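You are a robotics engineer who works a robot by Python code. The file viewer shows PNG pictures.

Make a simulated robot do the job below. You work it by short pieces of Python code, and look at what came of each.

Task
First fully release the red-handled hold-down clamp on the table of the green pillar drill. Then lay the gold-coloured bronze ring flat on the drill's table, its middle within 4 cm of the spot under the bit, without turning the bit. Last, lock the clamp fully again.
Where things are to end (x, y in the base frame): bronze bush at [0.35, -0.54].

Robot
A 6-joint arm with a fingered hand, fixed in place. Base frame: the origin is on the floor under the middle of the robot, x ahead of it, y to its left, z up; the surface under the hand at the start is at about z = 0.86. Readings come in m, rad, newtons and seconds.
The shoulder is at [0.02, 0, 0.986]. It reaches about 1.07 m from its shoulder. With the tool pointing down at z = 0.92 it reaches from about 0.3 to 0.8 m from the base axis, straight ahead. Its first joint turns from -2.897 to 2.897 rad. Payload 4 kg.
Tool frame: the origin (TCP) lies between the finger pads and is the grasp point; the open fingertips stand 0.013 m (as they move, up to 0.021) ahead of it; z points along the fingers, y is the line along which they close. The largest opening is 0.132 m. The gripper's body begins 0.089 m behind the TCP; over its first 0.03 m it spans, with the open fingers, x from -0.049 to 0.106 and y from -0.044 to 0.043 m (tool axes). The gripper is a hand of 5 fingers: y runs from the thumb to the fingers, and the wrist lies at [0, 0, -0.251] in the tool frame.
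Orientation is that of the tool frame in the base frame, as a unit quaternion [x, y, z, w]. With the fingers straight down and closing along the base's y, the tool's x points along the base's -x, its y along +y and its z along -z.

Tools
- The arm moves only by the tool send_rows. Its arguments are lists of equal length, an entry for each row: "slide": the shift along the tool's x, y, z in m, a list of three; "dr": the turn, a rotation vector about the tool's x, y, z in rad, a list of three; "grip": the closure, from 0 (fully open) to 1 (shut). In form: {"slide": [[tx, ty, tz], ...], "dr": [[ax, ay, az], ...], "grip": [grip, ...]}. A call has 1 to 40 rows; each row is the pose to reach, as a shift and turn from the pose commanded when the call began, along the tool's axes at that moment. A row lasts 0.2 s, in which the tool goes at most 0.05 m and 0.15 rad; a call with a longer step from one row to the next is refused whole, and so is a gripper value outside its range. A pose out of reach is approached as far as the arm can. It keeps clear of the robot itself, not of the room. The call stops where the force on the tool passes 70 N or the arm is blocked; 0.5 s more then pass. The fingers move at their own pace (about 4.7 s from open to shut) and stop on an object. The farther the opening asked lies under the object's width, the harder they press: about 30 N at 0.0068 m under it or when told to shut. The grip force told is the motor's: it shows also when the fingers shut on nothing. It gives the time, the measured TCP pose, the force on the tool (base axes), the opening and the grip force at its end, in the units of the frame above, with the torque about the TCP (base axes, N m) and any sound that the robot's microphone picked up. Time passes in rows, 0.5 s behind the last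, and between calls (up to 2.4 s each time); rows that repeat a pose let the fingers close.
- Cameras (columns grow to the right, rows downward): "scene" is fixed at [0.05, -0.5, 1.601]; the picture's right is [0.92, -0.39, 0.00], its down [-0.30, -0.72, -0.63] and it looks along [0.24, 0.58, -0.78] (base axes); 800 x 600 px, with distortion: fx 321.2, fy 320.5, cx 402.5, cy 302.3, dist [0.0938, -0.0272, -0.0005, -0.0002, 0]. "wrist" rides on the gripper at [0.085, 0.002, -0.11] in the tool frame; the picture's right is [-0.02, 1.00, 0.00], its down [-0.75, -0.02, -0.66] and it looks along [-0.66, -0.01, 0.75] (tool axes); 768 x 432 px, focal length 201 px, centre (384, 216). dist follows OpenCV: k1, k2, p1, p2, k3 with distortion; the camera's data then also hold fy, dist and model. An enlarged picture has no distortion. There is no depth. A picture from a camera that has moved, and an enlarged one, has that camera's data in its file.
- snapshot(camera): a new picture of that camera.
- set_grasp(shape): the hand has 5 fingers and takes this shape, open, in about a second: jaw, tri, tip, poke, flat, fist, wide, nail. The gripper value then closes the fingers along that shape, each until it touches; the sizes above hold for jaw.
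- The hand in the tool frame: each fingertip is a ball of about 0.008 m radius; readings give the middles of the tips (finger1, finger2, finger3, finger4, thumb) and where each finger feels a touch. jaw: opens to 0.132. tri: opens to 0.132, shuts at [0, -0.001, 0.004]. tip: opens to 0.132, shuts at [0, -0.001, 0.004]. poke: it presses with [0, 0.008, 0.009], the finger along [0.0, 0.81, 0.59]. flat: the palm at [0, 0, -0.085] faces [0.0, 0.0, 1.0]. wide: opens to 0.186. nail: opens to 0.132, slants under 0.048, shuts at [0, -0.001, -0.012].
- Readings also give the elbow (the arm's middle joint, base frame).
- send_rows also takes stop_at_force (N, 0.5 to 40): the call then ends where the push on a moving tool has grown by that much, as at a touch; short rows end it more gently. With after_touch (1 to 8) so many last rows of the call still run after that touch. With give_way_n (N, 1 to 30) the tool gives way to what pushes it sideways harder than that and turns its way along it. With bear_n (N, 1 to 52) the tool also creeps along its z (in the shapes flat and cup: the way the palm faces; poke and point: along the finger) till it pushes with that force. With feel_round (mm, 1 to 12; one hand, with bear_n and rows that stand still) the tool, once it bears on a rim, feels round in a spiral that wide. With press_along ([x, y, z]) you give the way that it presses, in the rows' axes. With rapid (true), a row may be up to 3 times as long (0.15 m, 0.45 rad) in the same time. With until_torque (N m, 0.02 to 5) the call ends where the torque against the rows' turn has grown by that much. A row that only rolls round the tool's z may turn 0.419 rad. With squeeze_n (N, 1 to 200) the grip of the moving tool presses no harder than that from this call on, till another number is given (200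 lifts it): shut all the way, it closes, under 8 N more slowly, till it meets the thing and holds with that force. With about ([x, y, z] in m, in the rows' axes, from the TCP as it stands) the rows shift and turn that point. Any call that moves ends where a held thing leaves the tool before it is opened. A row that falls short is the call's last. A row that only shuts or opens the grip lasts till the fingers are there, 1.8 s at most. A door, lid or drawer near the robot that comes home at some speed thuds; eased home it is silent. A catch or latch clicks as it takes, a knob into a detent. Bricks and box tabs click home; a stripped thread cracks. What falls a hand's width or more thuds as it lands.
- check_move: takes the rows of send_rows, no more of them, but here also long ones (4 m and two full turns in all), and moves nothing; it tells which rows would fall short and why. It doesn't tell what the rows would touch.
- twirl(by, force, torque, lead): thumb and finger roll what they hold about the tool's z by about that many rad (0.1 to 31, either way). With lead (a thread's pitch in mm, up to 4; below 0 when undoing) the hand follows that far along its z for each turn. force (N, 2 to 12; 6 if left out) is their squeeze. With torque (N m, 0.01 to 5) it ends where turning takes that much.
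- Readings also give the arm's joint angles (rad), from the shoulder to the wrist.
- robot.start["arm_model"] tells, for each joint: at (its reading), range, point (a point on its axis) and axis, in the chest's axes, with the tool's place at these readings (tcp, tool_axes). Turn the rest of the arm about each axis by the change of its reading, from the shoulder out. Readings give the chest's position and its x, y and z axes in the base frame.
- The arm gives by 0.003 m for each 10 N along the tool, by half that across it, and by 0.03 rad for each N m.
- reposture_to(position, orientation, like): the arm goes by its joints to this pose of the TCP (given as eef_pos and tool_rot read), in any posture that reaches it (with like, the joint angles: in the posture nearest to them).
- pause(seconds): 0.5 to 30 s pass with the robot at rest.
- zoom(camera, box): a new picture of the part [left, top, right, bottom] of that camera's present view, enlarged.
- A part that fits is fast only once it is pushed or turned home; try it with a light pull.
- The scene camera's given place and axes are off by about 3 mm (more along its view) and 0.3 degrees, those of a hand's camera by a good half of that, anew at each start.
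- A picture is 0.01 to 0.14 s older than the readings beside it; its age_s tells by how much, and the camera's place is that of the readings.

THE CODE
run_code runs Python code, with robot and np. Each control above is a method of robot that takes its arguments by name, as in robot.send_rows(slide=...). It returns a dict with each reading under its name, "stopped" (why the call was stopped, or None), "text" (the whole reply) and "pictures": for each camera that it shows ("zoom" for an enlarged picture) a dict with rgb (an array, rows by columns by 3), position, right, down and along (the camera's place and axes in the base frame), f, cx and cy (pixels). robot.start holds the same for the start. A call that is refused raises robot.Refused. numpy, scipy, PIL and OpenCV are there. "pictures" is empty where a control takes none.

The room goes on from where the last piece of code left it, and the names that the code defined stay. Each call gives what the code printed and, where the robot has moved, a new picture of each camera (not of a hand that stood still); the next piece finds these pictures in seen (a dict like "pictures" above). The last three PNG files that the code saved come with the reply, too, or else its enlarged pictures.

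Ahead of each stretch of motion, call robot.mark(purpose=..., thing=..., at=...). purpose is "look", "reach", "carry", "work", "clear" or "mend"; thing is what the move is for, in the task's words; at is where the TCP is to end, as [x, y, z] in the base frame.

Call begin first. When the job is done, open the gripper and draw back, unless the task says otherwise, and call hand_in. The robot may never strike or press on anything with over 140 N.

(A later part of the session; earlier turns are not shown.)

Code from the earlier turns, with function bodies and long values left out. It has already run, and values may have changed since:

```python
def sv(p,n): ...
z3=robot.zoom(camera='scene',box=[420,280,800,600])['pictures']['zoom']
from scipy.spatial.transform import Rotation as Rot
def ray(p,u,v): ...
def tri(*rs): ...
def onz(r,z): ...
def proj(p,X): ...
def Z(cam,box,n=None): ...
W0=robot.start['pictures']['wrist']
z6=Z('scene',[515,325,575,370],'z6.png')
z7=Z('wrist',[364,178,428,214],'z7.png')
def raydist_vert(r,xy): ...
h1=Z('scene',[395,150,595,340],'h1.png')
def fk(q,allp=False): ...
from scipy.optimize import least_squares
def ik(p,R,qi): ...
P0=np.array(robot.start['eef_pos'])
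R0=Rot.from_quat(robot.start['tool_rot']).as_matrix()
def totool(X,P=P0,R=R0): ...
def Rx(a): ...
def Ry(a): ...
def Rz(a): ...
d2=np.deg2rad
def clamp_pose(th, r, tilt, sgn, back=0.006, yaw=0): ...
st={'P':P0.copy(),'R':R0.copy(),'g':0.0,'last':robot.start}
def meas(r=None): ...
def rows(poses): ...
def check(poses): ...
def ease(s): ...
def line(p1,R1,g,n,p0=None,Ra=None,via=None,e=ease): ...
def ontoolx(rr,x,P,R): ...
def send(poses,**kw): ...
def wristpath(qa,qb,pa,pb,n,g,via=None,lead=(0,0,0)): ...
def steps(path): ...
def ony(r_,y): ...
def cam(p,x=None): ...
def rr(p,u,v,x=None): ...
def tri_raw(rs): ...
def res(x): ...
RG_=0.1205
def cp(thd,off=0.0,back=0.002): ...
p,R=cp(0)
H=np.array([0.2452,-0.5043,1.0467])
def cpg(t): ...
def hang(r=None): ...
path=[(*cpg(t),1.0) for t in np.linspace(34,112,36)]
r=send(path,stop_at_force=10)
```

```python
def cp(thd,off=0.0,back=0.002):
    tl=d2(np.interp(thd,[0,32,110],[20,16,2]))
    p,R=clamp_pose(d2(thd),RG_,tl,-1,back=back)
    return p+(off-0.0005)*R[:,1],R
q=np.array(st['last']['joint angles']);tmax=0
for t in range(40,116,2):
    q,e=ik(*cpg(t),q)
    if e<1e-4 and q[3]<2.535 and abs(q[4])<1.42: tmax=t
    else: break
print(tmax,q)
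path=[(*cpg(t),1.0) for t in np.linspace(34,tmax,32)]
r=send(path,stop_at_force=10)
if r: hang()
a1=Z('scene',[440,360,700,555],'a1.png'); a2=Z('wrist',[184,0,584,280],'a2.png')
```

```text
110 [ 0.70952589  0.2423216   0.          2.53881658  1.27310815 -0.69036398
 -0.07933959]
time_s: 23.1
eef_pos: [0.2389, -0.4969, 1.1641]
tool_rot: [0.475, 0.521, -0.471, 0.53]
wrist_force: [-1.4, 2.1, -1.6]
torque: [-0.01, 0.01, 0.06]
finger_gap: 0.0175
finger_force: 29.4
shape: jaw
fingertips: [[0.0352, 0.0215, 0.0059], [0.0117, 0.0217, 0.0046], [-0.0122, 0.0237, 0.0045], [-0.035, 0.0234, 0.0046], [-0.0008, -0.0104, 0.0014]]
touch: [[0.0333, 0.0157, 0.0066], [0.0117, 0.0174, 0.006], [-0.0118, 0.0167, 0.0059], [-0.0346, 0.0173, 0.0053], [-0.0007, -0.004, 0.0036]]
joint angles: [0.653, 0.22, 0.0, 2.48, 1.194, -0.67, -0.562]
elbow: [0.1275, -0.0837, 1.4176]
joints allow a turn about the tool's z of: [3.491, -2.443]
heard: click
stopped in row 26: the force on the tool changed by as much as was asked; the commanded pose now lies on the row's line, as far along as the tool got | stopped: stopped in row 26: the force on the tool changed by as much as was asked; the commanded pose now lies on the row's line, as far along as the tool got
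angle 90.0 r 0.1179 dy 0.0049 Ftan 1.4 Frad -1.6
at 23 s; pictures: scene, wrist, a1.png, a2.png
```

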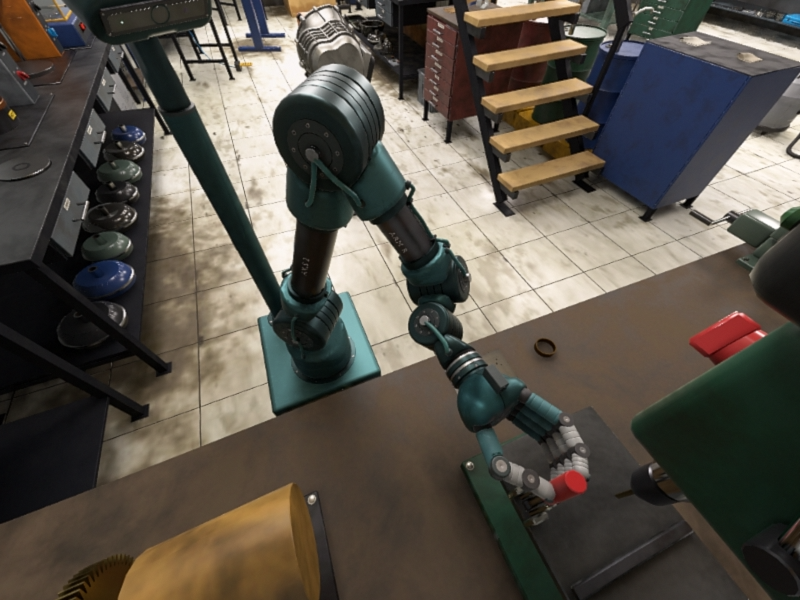

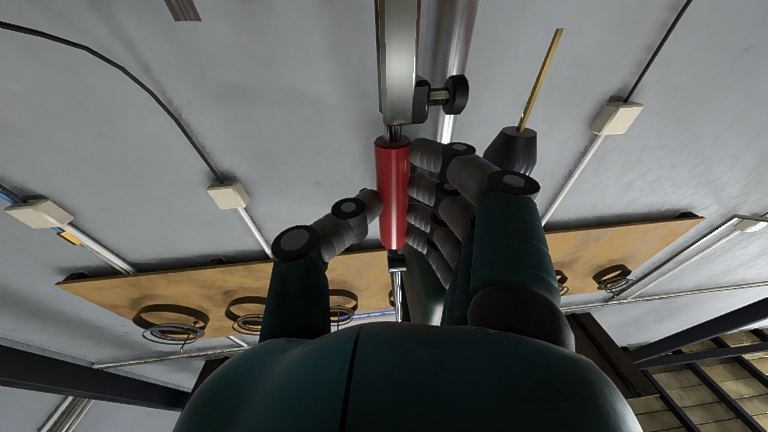

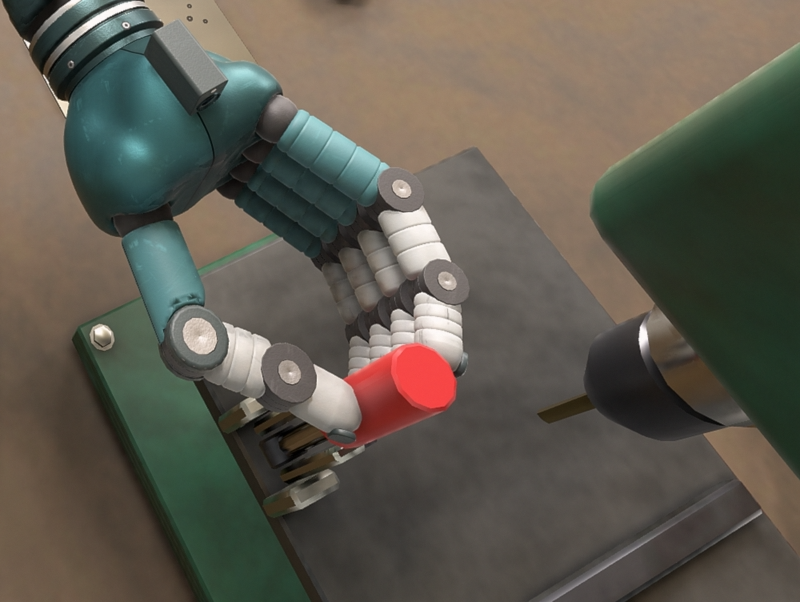

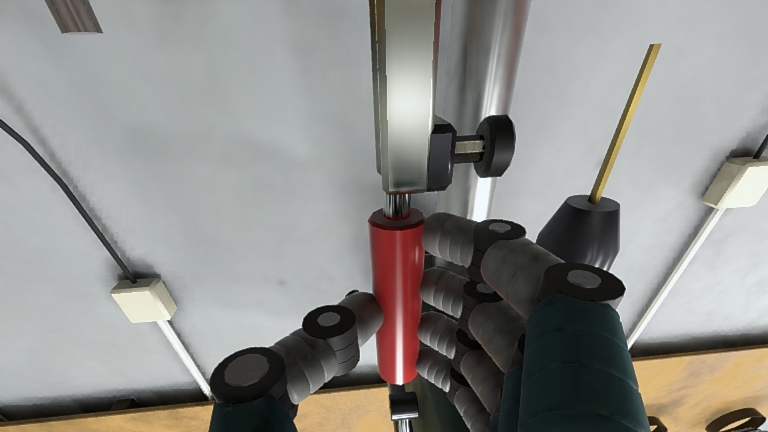

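```python
Pm,Rm=meas();print(np.rad2deg(np.arctan2(-Rm[2,0],-Rm[0,0])))
print('top',tri(rr(a1,423,378),rr(a2,398,376)))
path=[(H+Ry(-d2(a))@(Pm-H),Ry(-d2(a))@Rm,1.0) for a in (0.7,1.4,2.1,2.1)]
r=send(path,stop_at_force=15);hang()
a1=Z('scene',[440,360,700,555],'a1.png'); a2=Z('wrist',[184,0,584,280],'a2.png')
```

```text
90.75894372387447
top (array([ 0.2461, -0.5047,  1.2107]), [0.0018, 0.0018])
time_s: 24.3
eef_pos: [0.2396, -0.4983, 1.1649]
tool_rot: [0.479, 0.513, -0.467, 0.538]
wrist_force: [8.8, 2.6, -1.3]
torque: [0.0, 0.19, 0.11]
finger_gap: 0.0176
finger_force: 29.9
shape: jaw
fingertips: [[0.0352, 0.0215, 0.0059], [0.0118, 0.0232, 0.0053], [-0.0122, 0.0237, 0.0045], [-0.0349, 0.0247, 0.0057], [0.0006, -0.0093, 0.0014]]
touch: [[0.034, 0.0164, 0.0053], [0.0111, 0.017, 0.0061], [-0.0124, 0.0179, 0.0061], [-0.0351, 0.0192, 0.0053], [0.0004, -0.003, 0.0045]]
joint angles: [0.656, 0.229, 0.0, 2.487, 1.213, -0.686, -0.511]
elbow: [0.1315, -0.0878, 1.4195]
joints allow a turn about the tool's z of: [3.491, -2.443] | stopped: None
angle 89.2 r 0.1182 dy 0.0034 Ftan -8.8 Frad -1.2
at 24 s; pictures: scene, wrist, a1.png, a2.png
```

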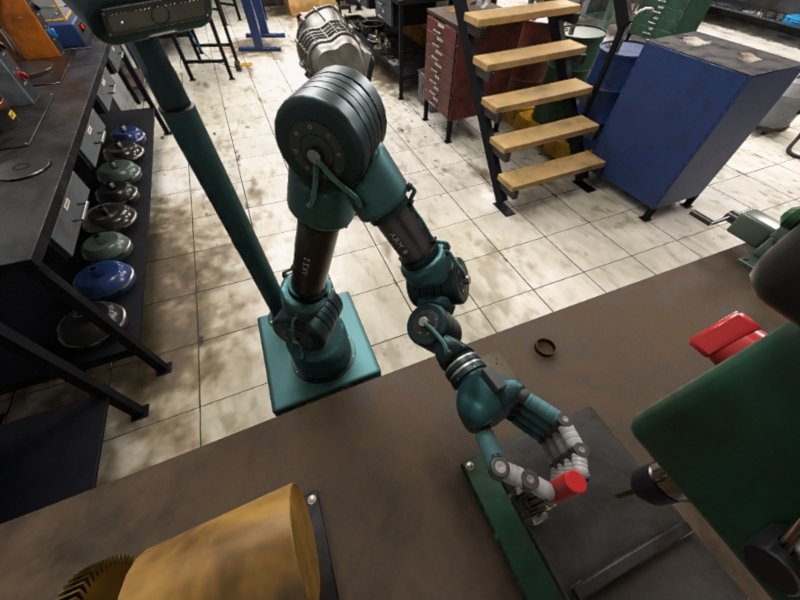

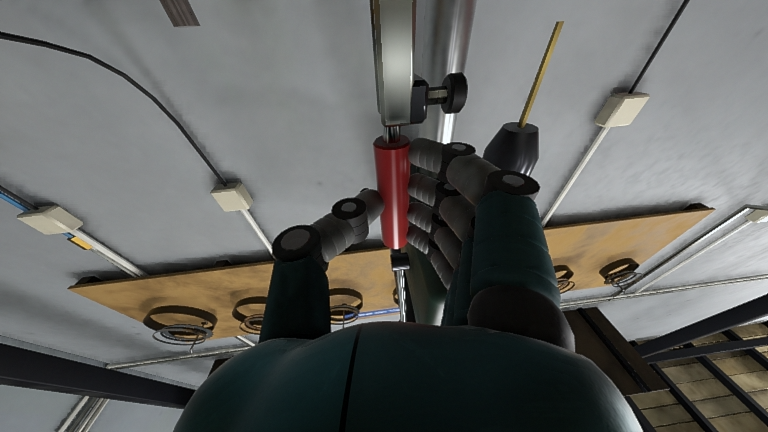

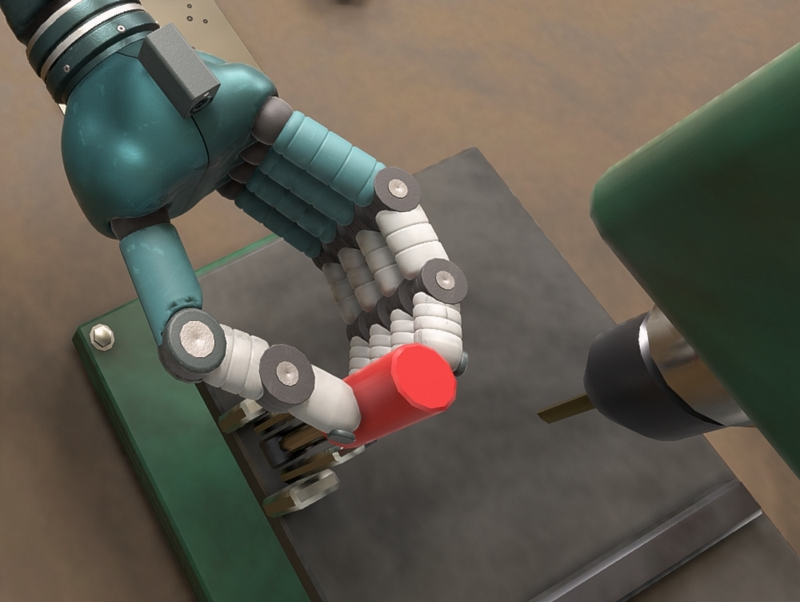

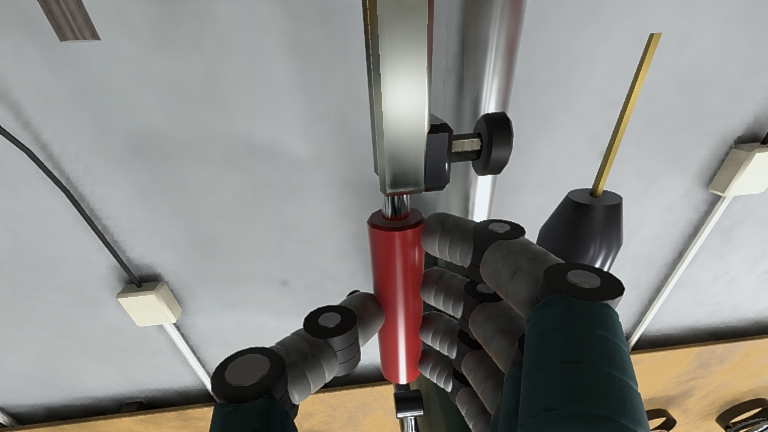

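```python
Popen,Ropen=meas()
def Rtilt(az,phi,roll=0):
    h=np.array([np.cos(az),np.sin(az),0]); z=np.sin(phi)*h+np.array([0,0,-np.cos(phi)])
    y=np.array([-np.sin(az),np.cos(az),0]); R=np.c_[np.cross(y,z),y,z]
    return Rot.from_rotvec(h*roll).as_matrix()@R
RING=np.array([0.5579,-0.2389,0.872])
for az in (-90,-75,-60,-40):
    q,e=ik(RING,Rtilt(d2(az),d2(38)),[0.3,0.7,0,1.8,0.5,0.3,-1.0]);print('pick',az,q.round(2),round(e,4))
for az in (-105,-90,-75):
    q,e=ik([0.35,-0.53,1.02],Rtilt(d2(az),d2(38)),[0.7,0.4,0,1.8,0.5,0.5,-1.0]);print('place',az,q.round(2),round(e,4),[p.round(2) for p in fk(q,True)[2][4:]])
# grey block on the hand's back
for q_ in [(183,18),(147,38),(228,80),(195,112)]:
    o,d=rr(a1,*q_);o=Ropen.T@(o-Popen);d=Ropen.T@d
    print(q_,[ (o+d*(y-o[1])/d[1]).round(3) for y in (-0.008,0.008)])
for q_ in [(620,58),(647,73),(610,90),(612,158)]:
    o,d=rr(h1,*q_);o=R0.T@(o-P0);d=R0.T@d
    print(q_,[ (o+d*(y-o[1])/d[1]).round(3) for y in (-0.008,0.008)])
print('red box',[onz(rr(W0,*q_),0.862) for q_ in [(327,230),(340,275),(295,230)]])
```

```text
pick -90 [ 0.05  0.67  0.    1.85  0.75  0.45 -0.45] 0.0
pick -75 [ 0.08  0.6   0.    1.99  0.64  0.24 -0.6 ] 0.0
pick -60 [ 0.14  0.54  0.    2.1   0.51  0.05 -0.81] 0.0
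pick -40 [ 0.27  0.49  0.    2.19  0.26 -0.15 -1.19] 0.0
place -105 [ 0.7   0.44  0.    1.75  0.7   0.51 -0.92] 0.0 [array([ 0.38, -0.31,  1.26]), array([ 0.39, -0.38,  1.22]), array([ 0.38, -0.42,  1.16])]
place -90 [ 0.77  0.36  0.    1.86  0.49  0.37 -1.08] 0.0 [array([ 0.34, -0.31,  1.26]), array([ 0.35, -0.38,  1.22]), array([ 0.35, -0.42,  1.16])]
place -75 [ 0.87  0.31  0.    1.94  0.27  0.27 -1.29] 0.0 [array([ 0.29, -0.32,  1.27]), array([ 0.31, -0.38,  1.22]), array([ 0.32, -0.42,  1.16])]
(183, 18) [array([-0.106, -0.008, -0.121]), array([-0.073,  0.008, -0.132])]
(147, 38) [array([-0.069, -0.008, -0.133]), array([-0.033,  0.008, -0.145])]
(228, 80) [array([-0.102, -0.008, -0.095]), array([-0.069,  0.008, -0.103])]
(195, 112) [array([-0.062, -0.008, -0.101]), array([-0.025,  0.008, -0.11 ])]
(620, 58) [array([-0.052, -0.008, -0.146]), array([-0.071,  0.008, -0.134])]
(647, 73) [array([-0.067, -0.008, -0.138]), array([-0.088,  0.008, -0.125])]
(610, 90) [array([-0.054, -0.008, -0.135]), array([-0.073,  0.008, -0.122])]
(612, 158) [array([-0.068, -0.008, -0.105]), array([-0.089,  0.008, -0.09 ])]
red box [array([ 0.7145, -0.4894,  0.862 ]), array([ 1.0156, -0.4904,  0.862 ]), array([ 0.7119, -0.6091,  0.862 ])]
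at 24 s; pictures: none, as the robot has not moved
```

```python
pr,Rr=cpg(90)
pr=np.array([0.2425,Popen[1],Popen[2]])
robot.mark(purpose='clear',thing='red handle of the hold-down clamp',at=(pr-0.04*Rr[:,2]).tolist())
r=send(line(pr,Rr,0.66,4,e=lambda s:s*s))
print('handle top px check'); a1=Z('scene',[440,360,700,555],'a1.png')
Rk=Rtilt(d2(-90),d2(45))
preR=RING-0.10*Rk[:,2]+np.array([0,0,0.01])
path=line(preR,Rk,0.0,20,via=[pr-0.09*Rr[:,2],pr-0.16*Rr[:,2]+[0.03,0,0],[0.53,-0.19,1.03]])
path=[(p,R,0.66 if i<3 else 0.0) for i,(p,R,g) in enumerate(path)]
print(steps(path).max(0),[p.round(3) for p,_,_ in path[:7]])
if r['finger_gap']>0.036:
    robot.mark(purpose='reach',thing='bronze ring',at=RING.tolist())
    r=send(path)
    if r:
        r=robot.set_grasp(shape='tip');st['last']=r;print(r['text'])
```

```text
time_s: 26.0
eef_pos: [0.2445, -0.4997, 1.1646]
tool_rot: [0.475, 0.522, -0.477, 0.524]
wrist_force: [0.7, 0.3, 0.6]
torque: [0.0, 0.0, 0.01]
finger_gap: 0.0515
finger_force: 0.0
shape: jaw
fingertips: [[0.035, 0.0356, 0.0046], [0.012, 0.0352, 0.0048], [-0.0117, 0.0348, 0.0047], [-0.035, 0.0359, 0.0043], [0.0006, -0.0345, 0.0021]]
joint angles: [0.649, 0.225, 0.0, 2.461, 1.189, -0.653, -0.586]
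elbow: [0.1314, -0.0857, 1.4217]
joints allow a turn about the tool's z of: [3.491, -2.443] | stopped: None
handle top px check
[0.05233009 0.05913635] [array([ 0.242, -0.496,  1.165]), array([ 0.242, -0.488,  1.165]), array([ 0.241, -0.477,  1.165]), array([ 0.242, -0.462,  1.164]), array([ 0.245, -0.444,  1.163]), array([ 0.251, -0.423,  1.16 ]), array([ 0.263, -0.4  ,  1.155])]
Traceback (most recent call last):
  File "code23", line 14, in <module>
    r=send(path)
  File "code9", line 7, in send
    r=robot.send_rows(**rows(poses),**kw); st['last']=r
Refused: row 11 steps farther than a row can; nothing moved
at 26 s; pictures: scene, wrist, a1.png
```

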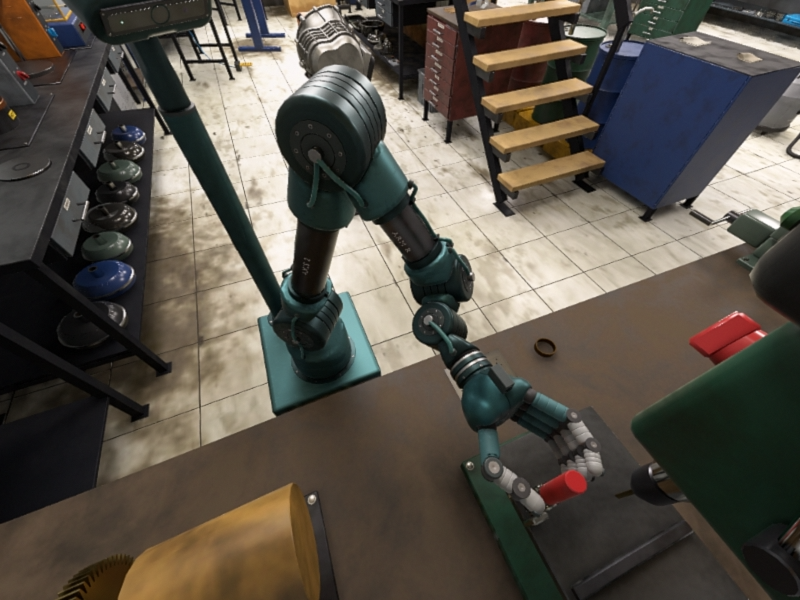

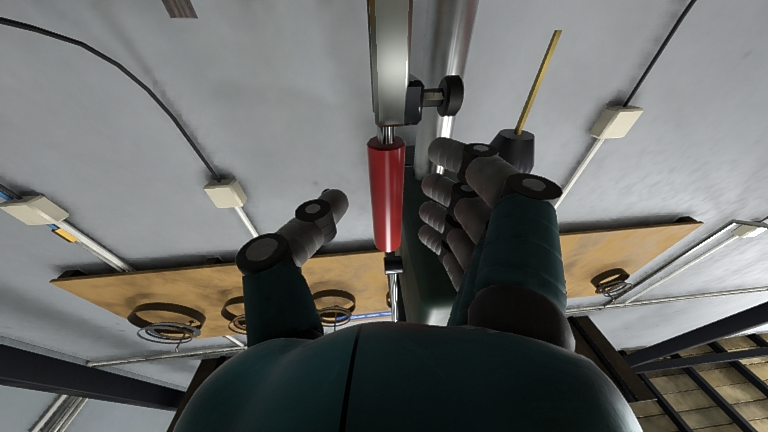

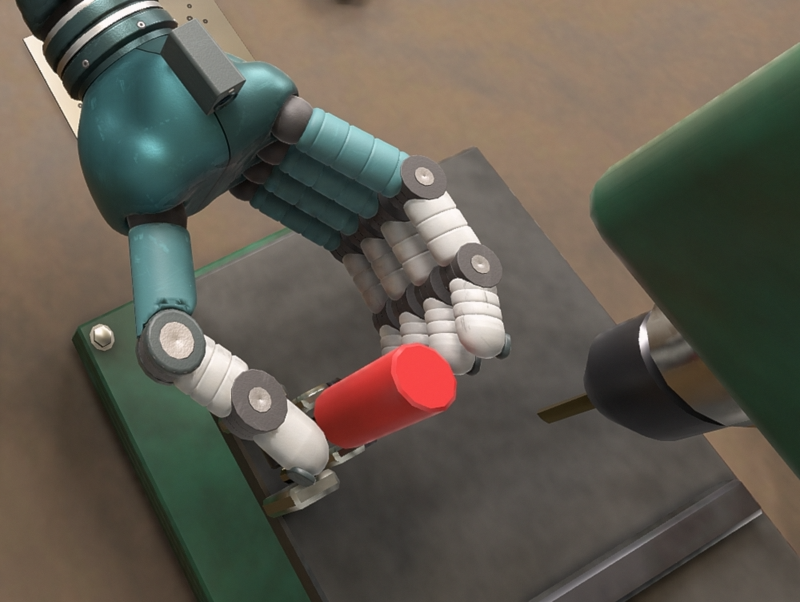

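```python
Wopen=seen['wrist']
path=line(preR,Rk,0.0,23,via=[pr-0.09*Rr[:,2],pr-0.16*Rr[:,2]+[0.03,0,0],[0.53,-0.19,1.03]])
path=[(p,R,0.66 if i<3 else 0.0) for i,(p,R,g) in enumerate(path)]
print(steps(path).max(0))
robot.mark(purpose='reach',thing='bronze ring',at=RING.tolist())
r=send(path)
if r:
    r=robot.set_grasp(shape='tip');st['last']=r;print(r['text'])
a1=Z('scene',[460,270,600,375],'a1.png'); a2=Z('wrist',[234,0,534,170],'a2.png')
```

```text
[0.04557988 0.05156239]
time_s: 31.3
eef_pos: [0.5619, -0.1728, 0.952]
tool_rot: [0.654, 0.651, -0.275, 0.27]
wrist_force: [-0.2, -0.1, 0.4]
torque: [0.01, -0.03, -0.03]
finger_gap: 0.1304
finger_force: 0.0
shape: jaw
fingertips: [[0.035, 0.0743, 0.0049], [0.0115, 0.0738, 0.006], [-0.0123, 0.0742, 0.0049], [-0.0356, 0.0738, 0.0048], [0.0, -0.076, 0.003]]
joint angles: [-0.145, 0.609, 0.0, 1.784, 1.009, 0.593, -0.515]
elbow: [0.3124, 0.0413, 1.3354]
joints allow a turn about the tool's z of: [3.491, -2.443] | stopped: None
time_s: 32.2
eef_pos: [0.5618, -0.173, 0.9521]
tool_rot: [0.654, 0.651, -0.275, 0.27]
wrist_force: [-0.4, -0.2, 0.4]
torque: [-0.01, -0.03, 0.01]
finger_gap: 0.1303
finger_force: 0.0
shape: tip
fingertips: [[0.0354, 0.1003, -0.0107], [0.0115, 0.0738, 0.006], [-0.0123, 0.0742, 0.0049], [-0.0349, 0.0996, -0.0096], [0.0, -0.076, 0.003]]
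joint angles: [-0.143, 0.609, 0.0, 1.785, 1.009, 0.592, -0.515]
elbow: [0.3103, 0.0401, 1.3355]
chest position: [-0.0005, 0.0005, 0.9862]
chest axes: [[1.0, 0.0, 0.0], [0.0, 1.0, 0.0], [0.0, 0.0, 1.0]]
at 32 s; pictures: scene, wrist, a1.png, a2.png
```

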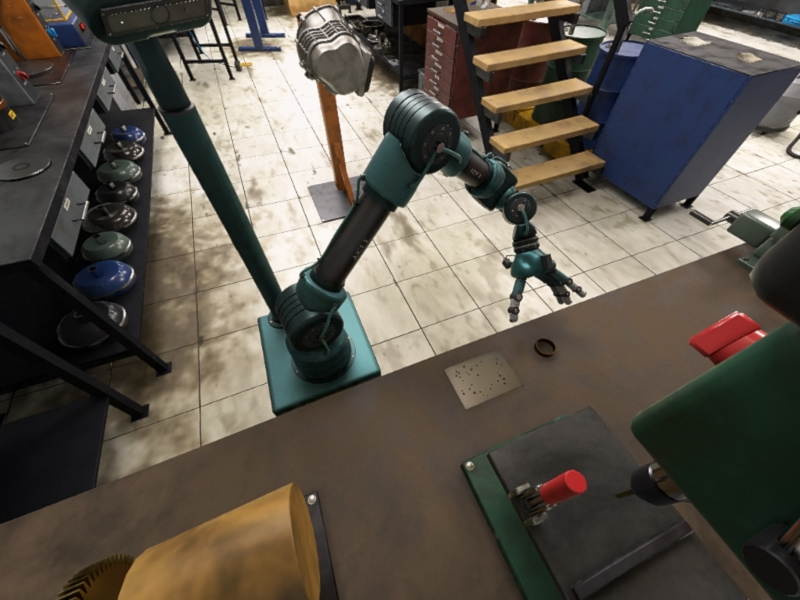

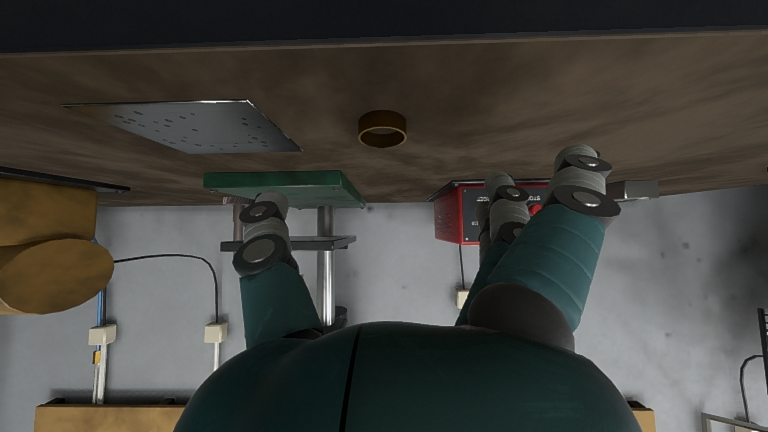

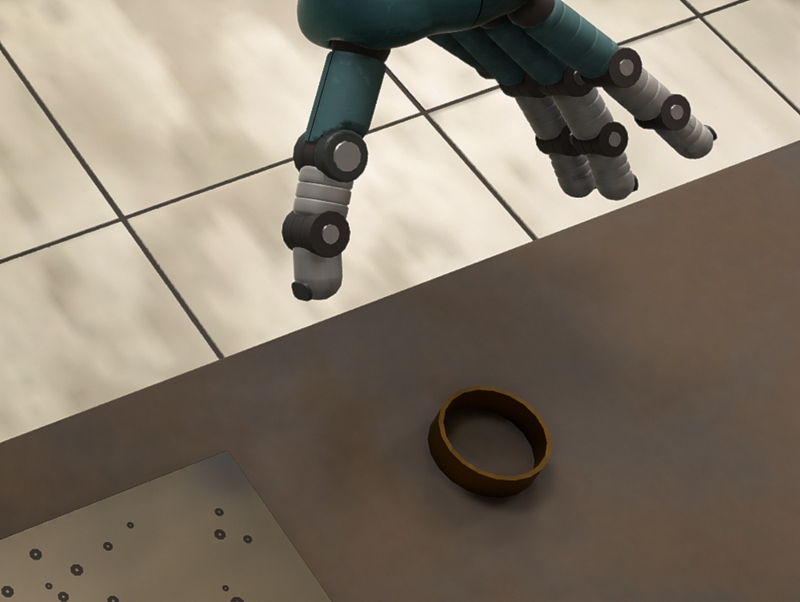

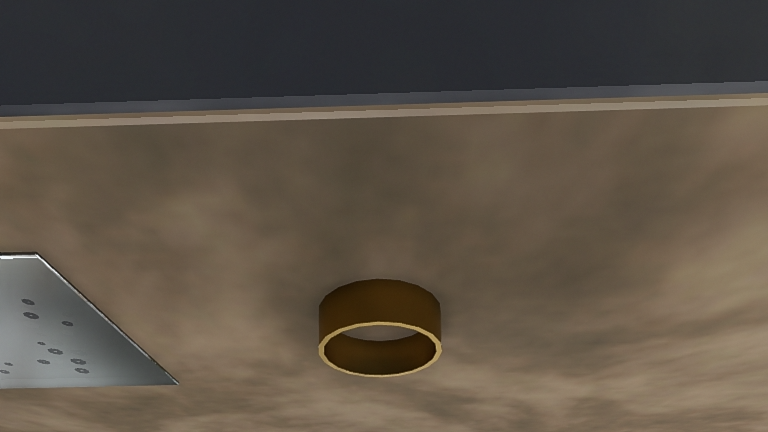

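```python
st['P'],st['R']=meas()
w3=Z('wrist',[334,100,434,156],'w3.png')
# fit the ring (centre, radius, top, bottom) to rim points in three views
top=[(z6,285,250),(z6,549,305),(z6,385,169),(z6,450,390),(z6,320,184),(z6,330,335),(z6,495,208),(z7,273,232),(z7,463,232),(z7,368,155),(z7,368,309),(a2,319,350),(a2,442,350),(a2,380,322),(a2,380,377)]
bot=[(z7,368,121),(a2,380,278),(z6,415,430),(z6,275,342),(z6,340,404)]
def f(x):
    o=[]
    for L,z in ((top,x[3]),(bot,x[4])):
        for a in L:
            oo,d=rr(*a);P=oo+d*(z-oo[2])/d[2];o.append((np.hypot(*(P[:2]-x[:2]))-x[2])*(1 if a[0] is not z7 else .5))
    return o
s=least_squares(f,[0.557,-0.239,0.025,0.878,0.862]);print(s.x.round(4),np.round(s.fun,4));ringfit=s.x
print('bench edge',[onz(rr(a2,*q_),s.x[4]) for q_ in [(10,128),(380,117),(760,105)]])
print('plate',tri(rr(z3,172,252),rr(seen['wrist'],190,153)),tri(rr(a1,228,451),rr(a2,38,254)))
```

```text
[ 0.559  -0.2386  0.0249  0.8775  0.8613] [ 0.0009 -0.0011 -0.0003  0.0004  0.0006  0.0002 -0.0006  0.0001 -0.0001
 -0.      0.     -0.0016  0.0016 -0.0005  0.0002 -0.0002 -0.0001  0.0001
  0.0005 -0.0002]
bench edge [array([ 0.4743, -0.1498,  0.8613]), array([ 0.5631, -0.1497,  0.8613]), array([ 0.6514, -0.1495,  0.8613])]
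plate (array([ 0.2909, -0.3025,  0.8627]), [0.0009, 0.0009]) (array([ 0.4488, -0.1943,  0.8621]), [0.0008, 0.0008])
at 32 s; pictures: w3.png
```

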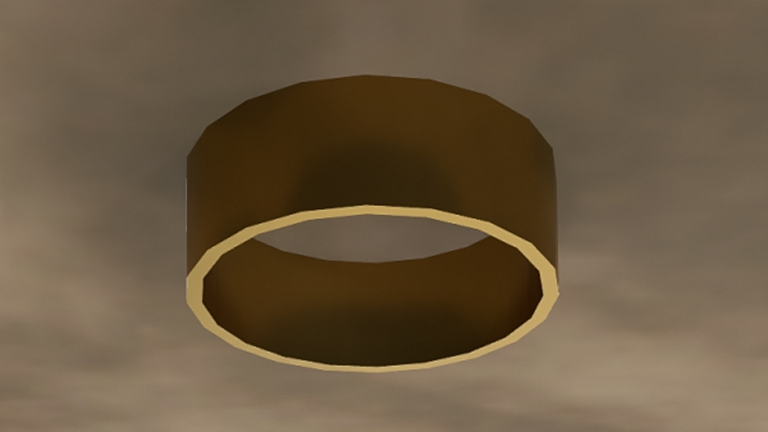

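```python
RC=np.array([0.559,-0.2386,0.0])
Rk=Rtilt(d2(-90),d2(44),d2(7))
mid=(np.array([0.010,0.033,0.005])+np.array([0,-0.035,0.003]))/2
pk=RC+[0,0,0.872]-Rk@mid
p1=pk+[0,0.004,0.02]
r=send(line(p1,Rk,0.47,12))
Pm,Rm=meas();print(p1)
print([(Pm+Rm@np.array(t)).round(4) for t in r['fingertips']])
a1=Z('scene',[490,295,610,385],'a1.png'); a2=Z('wrist',[284,110,524,245],'a2.png')
```

```text
time_s: 34.9
eef_pos: [0.5591, -0.2336, 0.8978]
tool_rot: [0.671, 0.638, -0.222, 0.305]
wrist_force: [0.4, -0.6, 0.7]
torque: [-0.01, -0.05, 0.03]
finger_gap: 0.07
finger_force: 0.1
shape: tip
fingertips: [[0.0349, 0.1009, -0.0116], [0.0122, 0.0434, 0.0049], [-0.0116, 0.0435, 0.0052], [-0.0353, 0.1017, -0.0118], [-0.0002, -0.0449, 0.0037]]
joint angles: [-0.002, 0.627, 0.0, 1.927, 0.822, 0.33, -0.332]
elbow: [0.3188, -0.0002, 1.3297]
joints allow a turn about the tool's z of: [3.316, -2.618] | stopped: None
[ 0.5592186  -0.23541807  0.89842518]
[array([ 0.6612, -0.2003,  0.8948]), array([ 0.6037, -0.2282,  0.8914]), array([ 0.6017, -0.2455,  0.9075]), array([ 0.6558, -0.2508,  0.9433]), array([ 0.5149, -0.2363,  0.8896])]
at 35 s; pictures: scene, wrist, a1.png, a2.png
```

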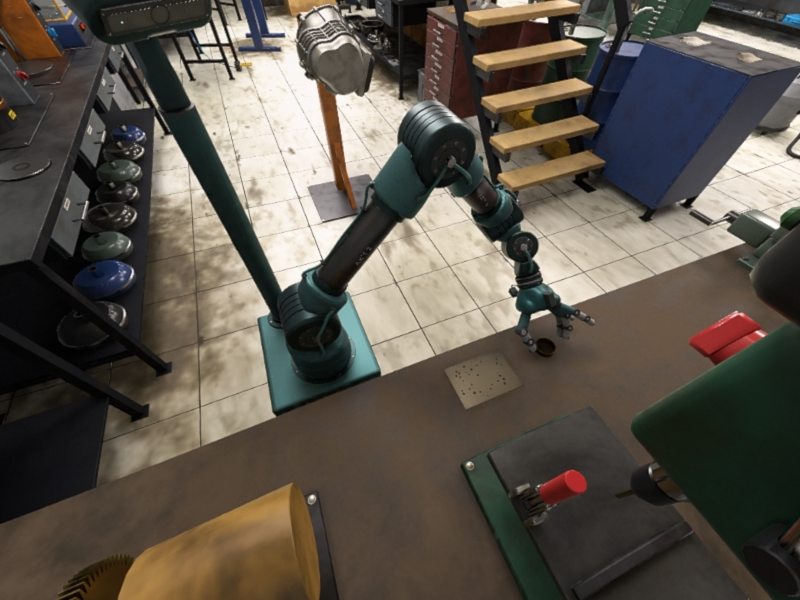

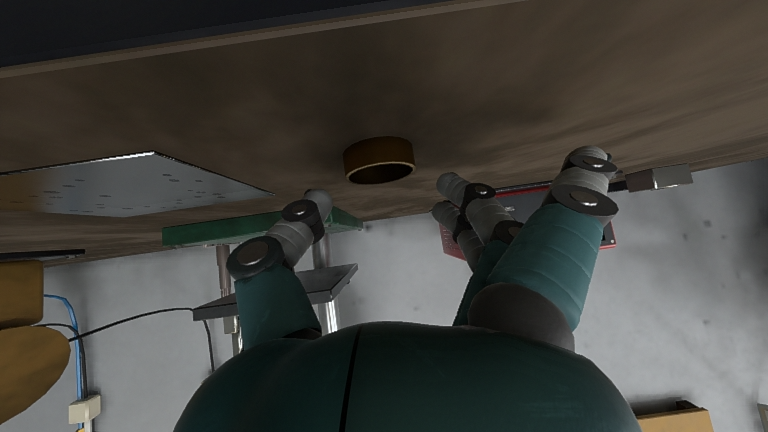

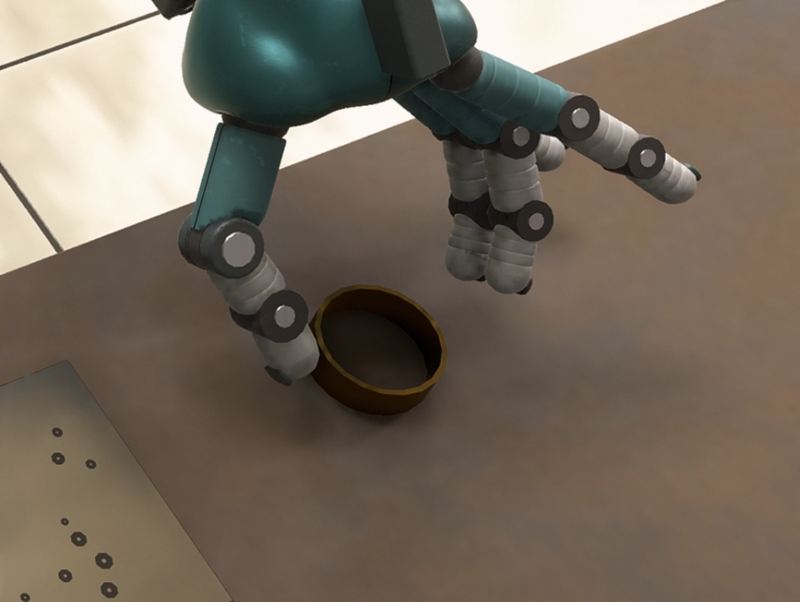

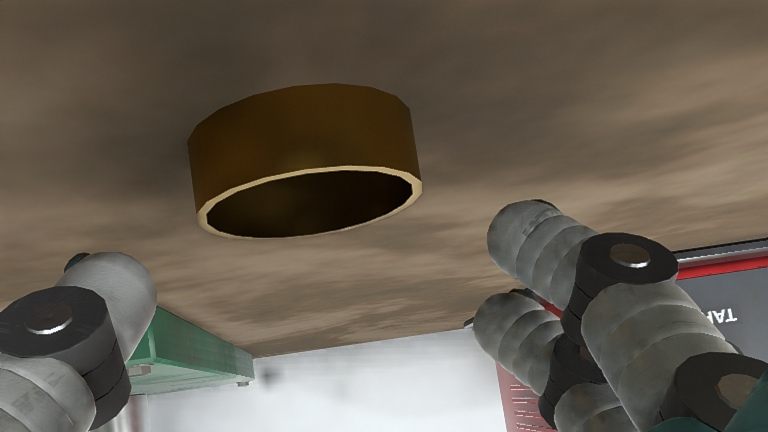

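```python
top=top[:11]+[(w3,186,290),(w3,559,292),(w3,370,205),(w3,375,372),(a2,196,219),(a2,423,184),(a2,305,169),(a2,315,235)]
bot=[(z7,368,121),(w3,368,74),(z6,415,430),(z6,275,342),(z6,340,404),(a2,296,85)]
s=least_squares(f,[0.557,-0.239,0.025,0.878,0.862],loss='soft_l1',f_scale=0.001);print(s.x.round(4),np.round(s.fun,4))
print(tri(rr(a2,309,202),rr(a1,380,341)),tri(rr(a2,309,202),rr(z7,368,232)))
for t in r['fingertips']: print(proj(cam(a1),Pm+Rm@np.array(t)).round(0),proj(cam(a2),Pm+Rm@np.array(t)).round(0))
```

```text
[ 0.56   -0.2384  0.0251  0.8761  0.8602] [ 0.001  -0.0014 -0.0001  0.      0.0008  0.     -0.0006  0.0002 -0.0002
 -0.0001  0.     -0.0003  0.0009 -0.0034  0.0038 -0.0008  0.0011  0.0002
 -0.0013 -0.0001 -0.0025 -0.      0.0007 -0.0001  0.0009]
(array([ 0.5602, -0.2381,  0.8741]), [0.0009, 0.0009]) (array([ 0.5608, -0.2387,  0.8744]), [0.0001, 0.0001])
[545. 156.] [936. 163.]
[472. 260.] [526. 236.]
[514. 274.] [507. 325.]
[677. 185.] [757. 445.]
[296. 355.] [110. 297.]
at 35 s; pictures: none, as the robot has not moved
```

```python
RC=np.array([0.5602,-0.2384,0.0])
mid=(np.array([0.012,0.033,0.005])+np.array([0,-0.034,0.0033]))/2
err=Pm-st['P'];print(err)
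pk=RC+[0,0,0.8708]-Rm@mid-err*0.7
r=send(line(pk,Rk,0.52,6,via=[pk+[0,0,0.012]]),stop_at_force=3)
Pm,Rm=meas()
print([(Pm+Rm@np.array(t)).round(4) for t in r['fingertips']],(Pm+Rm@mid).round(4))
a1=Z('scene',[490,295,610,385],'a1.png'); a2=Z('wrist',[284,110,524,245],'a2.png')
```

```text
[-0.0001186   0.00181807 -0.00062518]
time_s: 36.8
eef_pos: [0.5586, -0.2393, 0.88]
tool_rot: [0.672, 0.638, -0.223, 0.304]
wrist_force: [-1.1, 0.5, 2.2]
torque: [0.03, 0.09, -0.03]
finger_gap: 0.0637
finger_force: 0.2
shape: tip
fingertips: [[0.0352, 0.103, -0.013], [0.0123, 0.0402, 0.0053], [-0.0115, 0.0401, 0.0043], [-0.0353, 0.1011, -0.0112], [-0.0001, -0.0418, 0.0035]]
touch: [-, -, -, -, [0.0068, -0.0468, 0.0134]]
joint angles: [0.009, 0.658, 0.0, 1.934, 0.81, 0.3, -0.311]
elbow: [0.3279, -0.0038, 1.3196]
joints allow a turn about the tool's z of: [3.316, -2.618]
stopped in row 6: the force on the tool changed by as much as was asked; the commanded pose now lies on the row's line, as far along as the tool got | stopped: stopped in row 6: the force on the tool changed by as much as was asked; the commanded pose now lies on the row's line, as far along as the tool got
[array([ 0.6627, -0.2051,  0.8779]), array([ 0.6   , -0.2342,  0.8727]), array([ 0.5978, -0.2506,  0.8898]), array([ 0.6549, -0.2572,  0.9248]), array([ 0.5174, -0.2417,  0.8724])] [ 0.559  -0.2378  0.8728]
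at 37 s; pictures: scene, wrist, a1.png, a2.png
```

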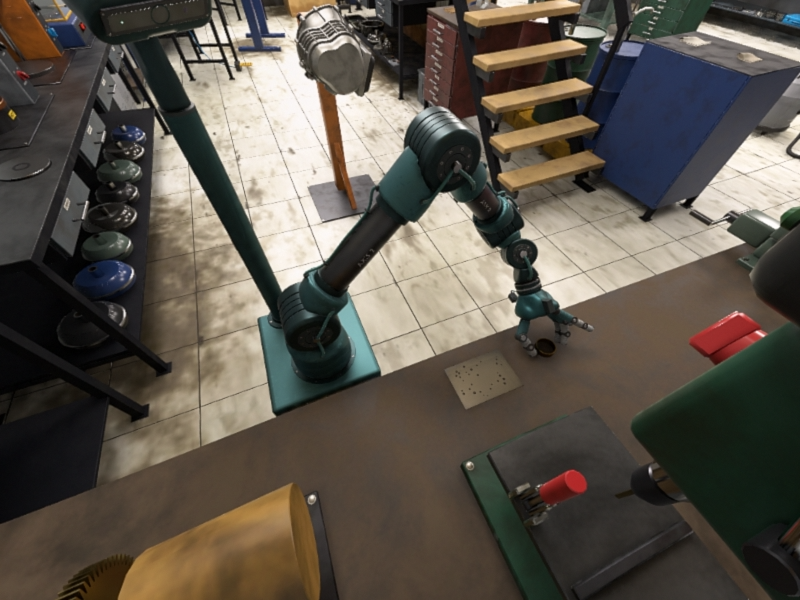

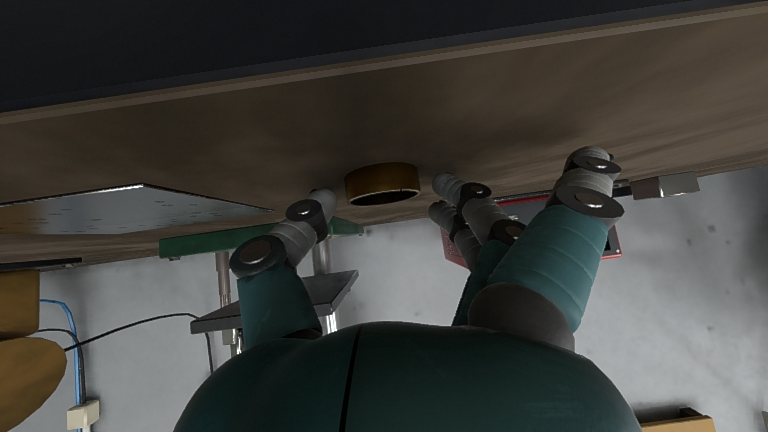

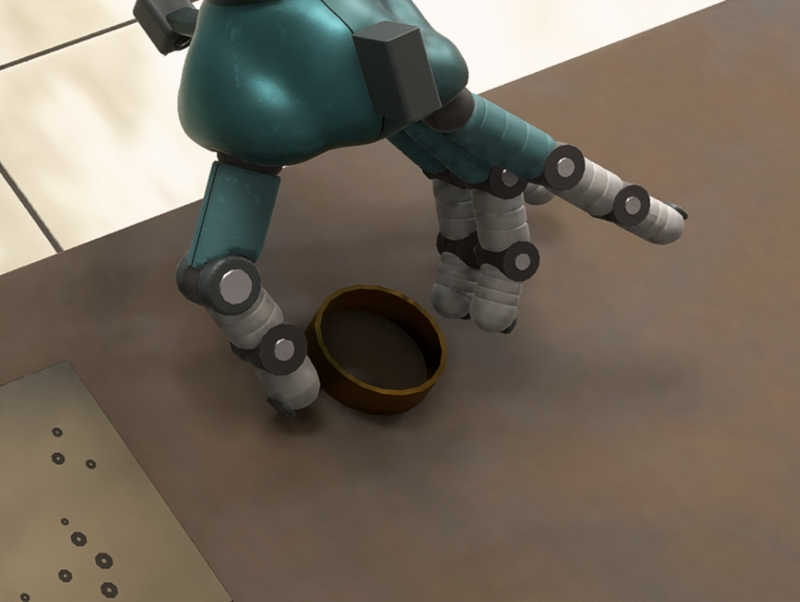

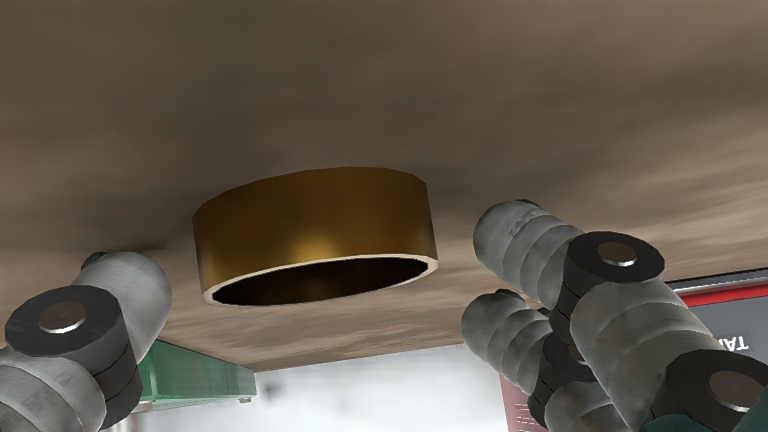

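```python
pk2=st['P']+[0.001,-0.0004,0.0002]
r=send([(pk2,st['R'],0.70)]*6,squeeze_n=8)
Pm,Rm=meas()
print([(Pm+Rm@np.array(t)).round(4) for t in r['fingertips']])
a1=Z('scene',[490,295,610,385],'a1.png'); a2=Z('wrist',[284,110,524,245],'a2.png')
```

```text
time_s: 38.5
eef_pos: [0.5606, -0.239, 0.8792]
tool_rot: [0.672, 0.638, -0.222, 0.305]
wrist_force: [0.2, -1.0, 0.0]
mean force: [-0.18, 0.03, 0.18]
torque: [-0.01, -0.03, 0.0]
finger_gap: 0.041
finger_force: 8.6
shape: tip
fingertips: [[0.0349, 0.0923, -0.0043], [0.0118, 0.0307, 0.0049], [-0.0123, 0.0248, 0.0046], [-0.035, 0.0895, -0.002], [0.0005, -0.0292, 0.0019]]
touch: [-, [0.0101, 0.0259, 0.0057], -, -, [0.0016, -0.0228, 0.0026]]
joint angles: [0.01, 0.658, 0.0, 1.932, 0.808, 0.297, -0.309]
elbow: [0.3279, -0.0038, 1.3196]
joints allow a turn about the tool's z of: [3.316, -2.618] | stopped: None
[array([ 0.6548, -0.2109,  0.87  ]), array([ 0.5925, -0.2339,  0.8715]), array([ 0.5845, -0.2511,  0.8875]), array([ 0.6461, -0.2629,  0.916 ]), array([ 0.5319, -0.2399,  0.8738])]
at 39 s; pictures: scene, wrist, a1.png, a2.png
```

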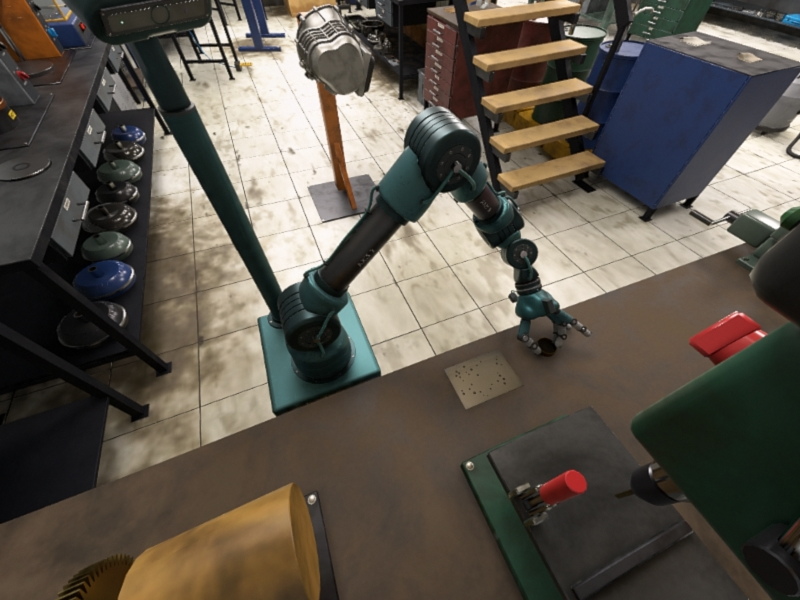

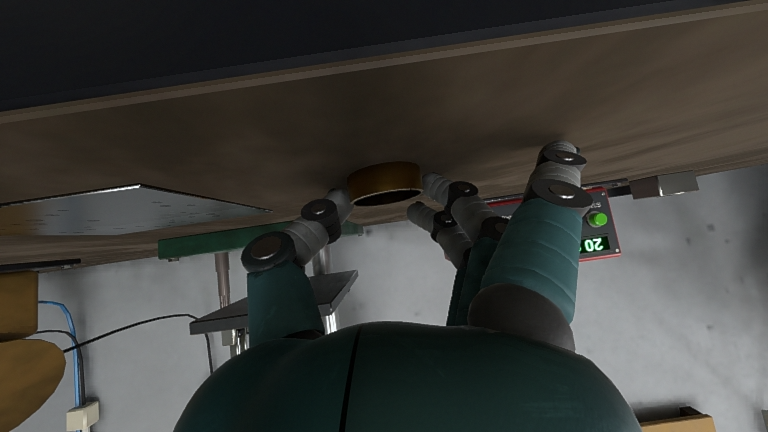

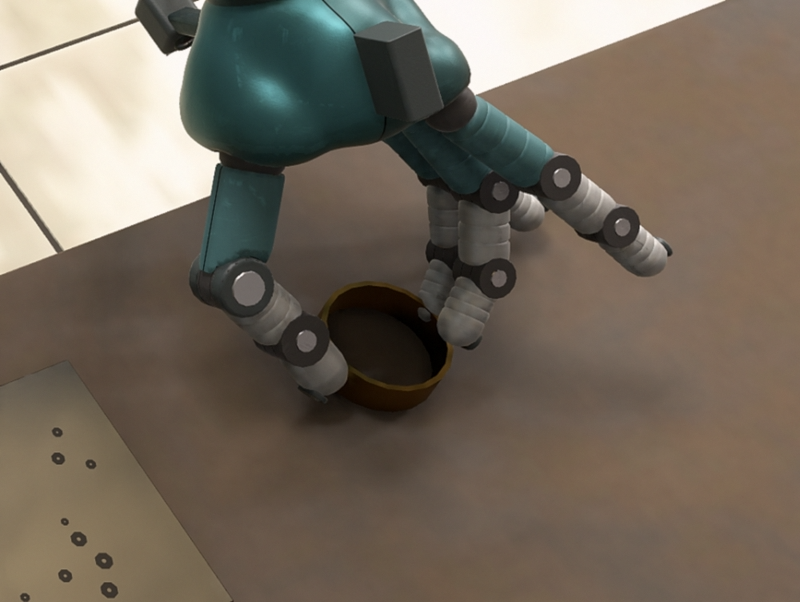

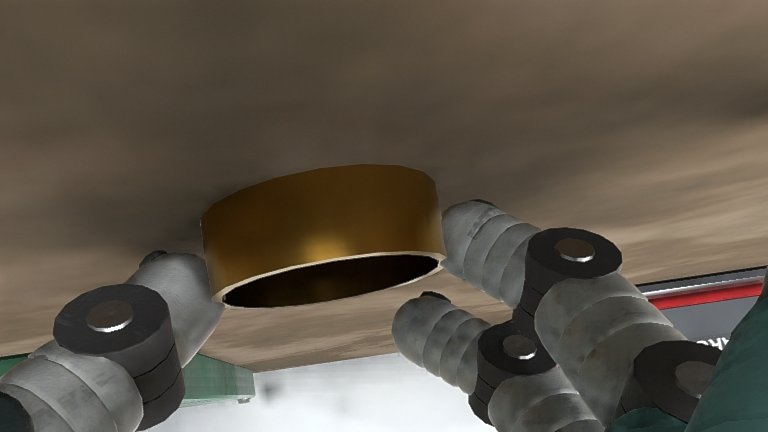

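```python
Ppick,Rpick=meas()
f_=np.array(r['fingertips']);ringT=(f_[1]+f_[4])/2
SPOT=np.array([0.349,-0.5397])
robot.mark(purpose='carry',thing='bronze ring',at=[0.351,-0.528,1.029])
r=send(line(st['P']+[-0.003,0,0.035],st['R'],0.70,5))
a1=Z('scene',[490,295,610,385],'a1.png'); a2=Z('wrist',[284,110,524,245],'a2.png')
```

```text
time_s: 40.1
eef_pos: [0.5568, -0.2406, 0.9154]
tool_rot: [0.672, 0.638, -0.222, 0.305]
wrist_force: [0.3, -0.8, 0.6]
torque: [0.0, -0.02, -0.01]
finger_gap: 0.04
finger_force: 3.5
shape: tip
fingertips: [[0.0349, 0.091, -0.0037], [0.0118, 0.0307, 0.0049], [-0.0121, 0.0252, 0.0037], [-0.035, 0.0831, 0.0013], [-0.0004, -0.0303, 0.0032]]
touch: [-, [0.0097, 0.0248, 0.006], -, -, [0.0015, -0.0232, 0.0022]]
joint angles: [0.01, 0.599, 0.0, 1.918, 0.826, 0.347, -0.365]
elbow: [0.3109, -0.0063, 1.3388]
joints allow a turn about the tool's z of: [3.316, -2.618] | stopped: None
at 40 s; pictures: scene, wrist, a1.png, a2.png
```

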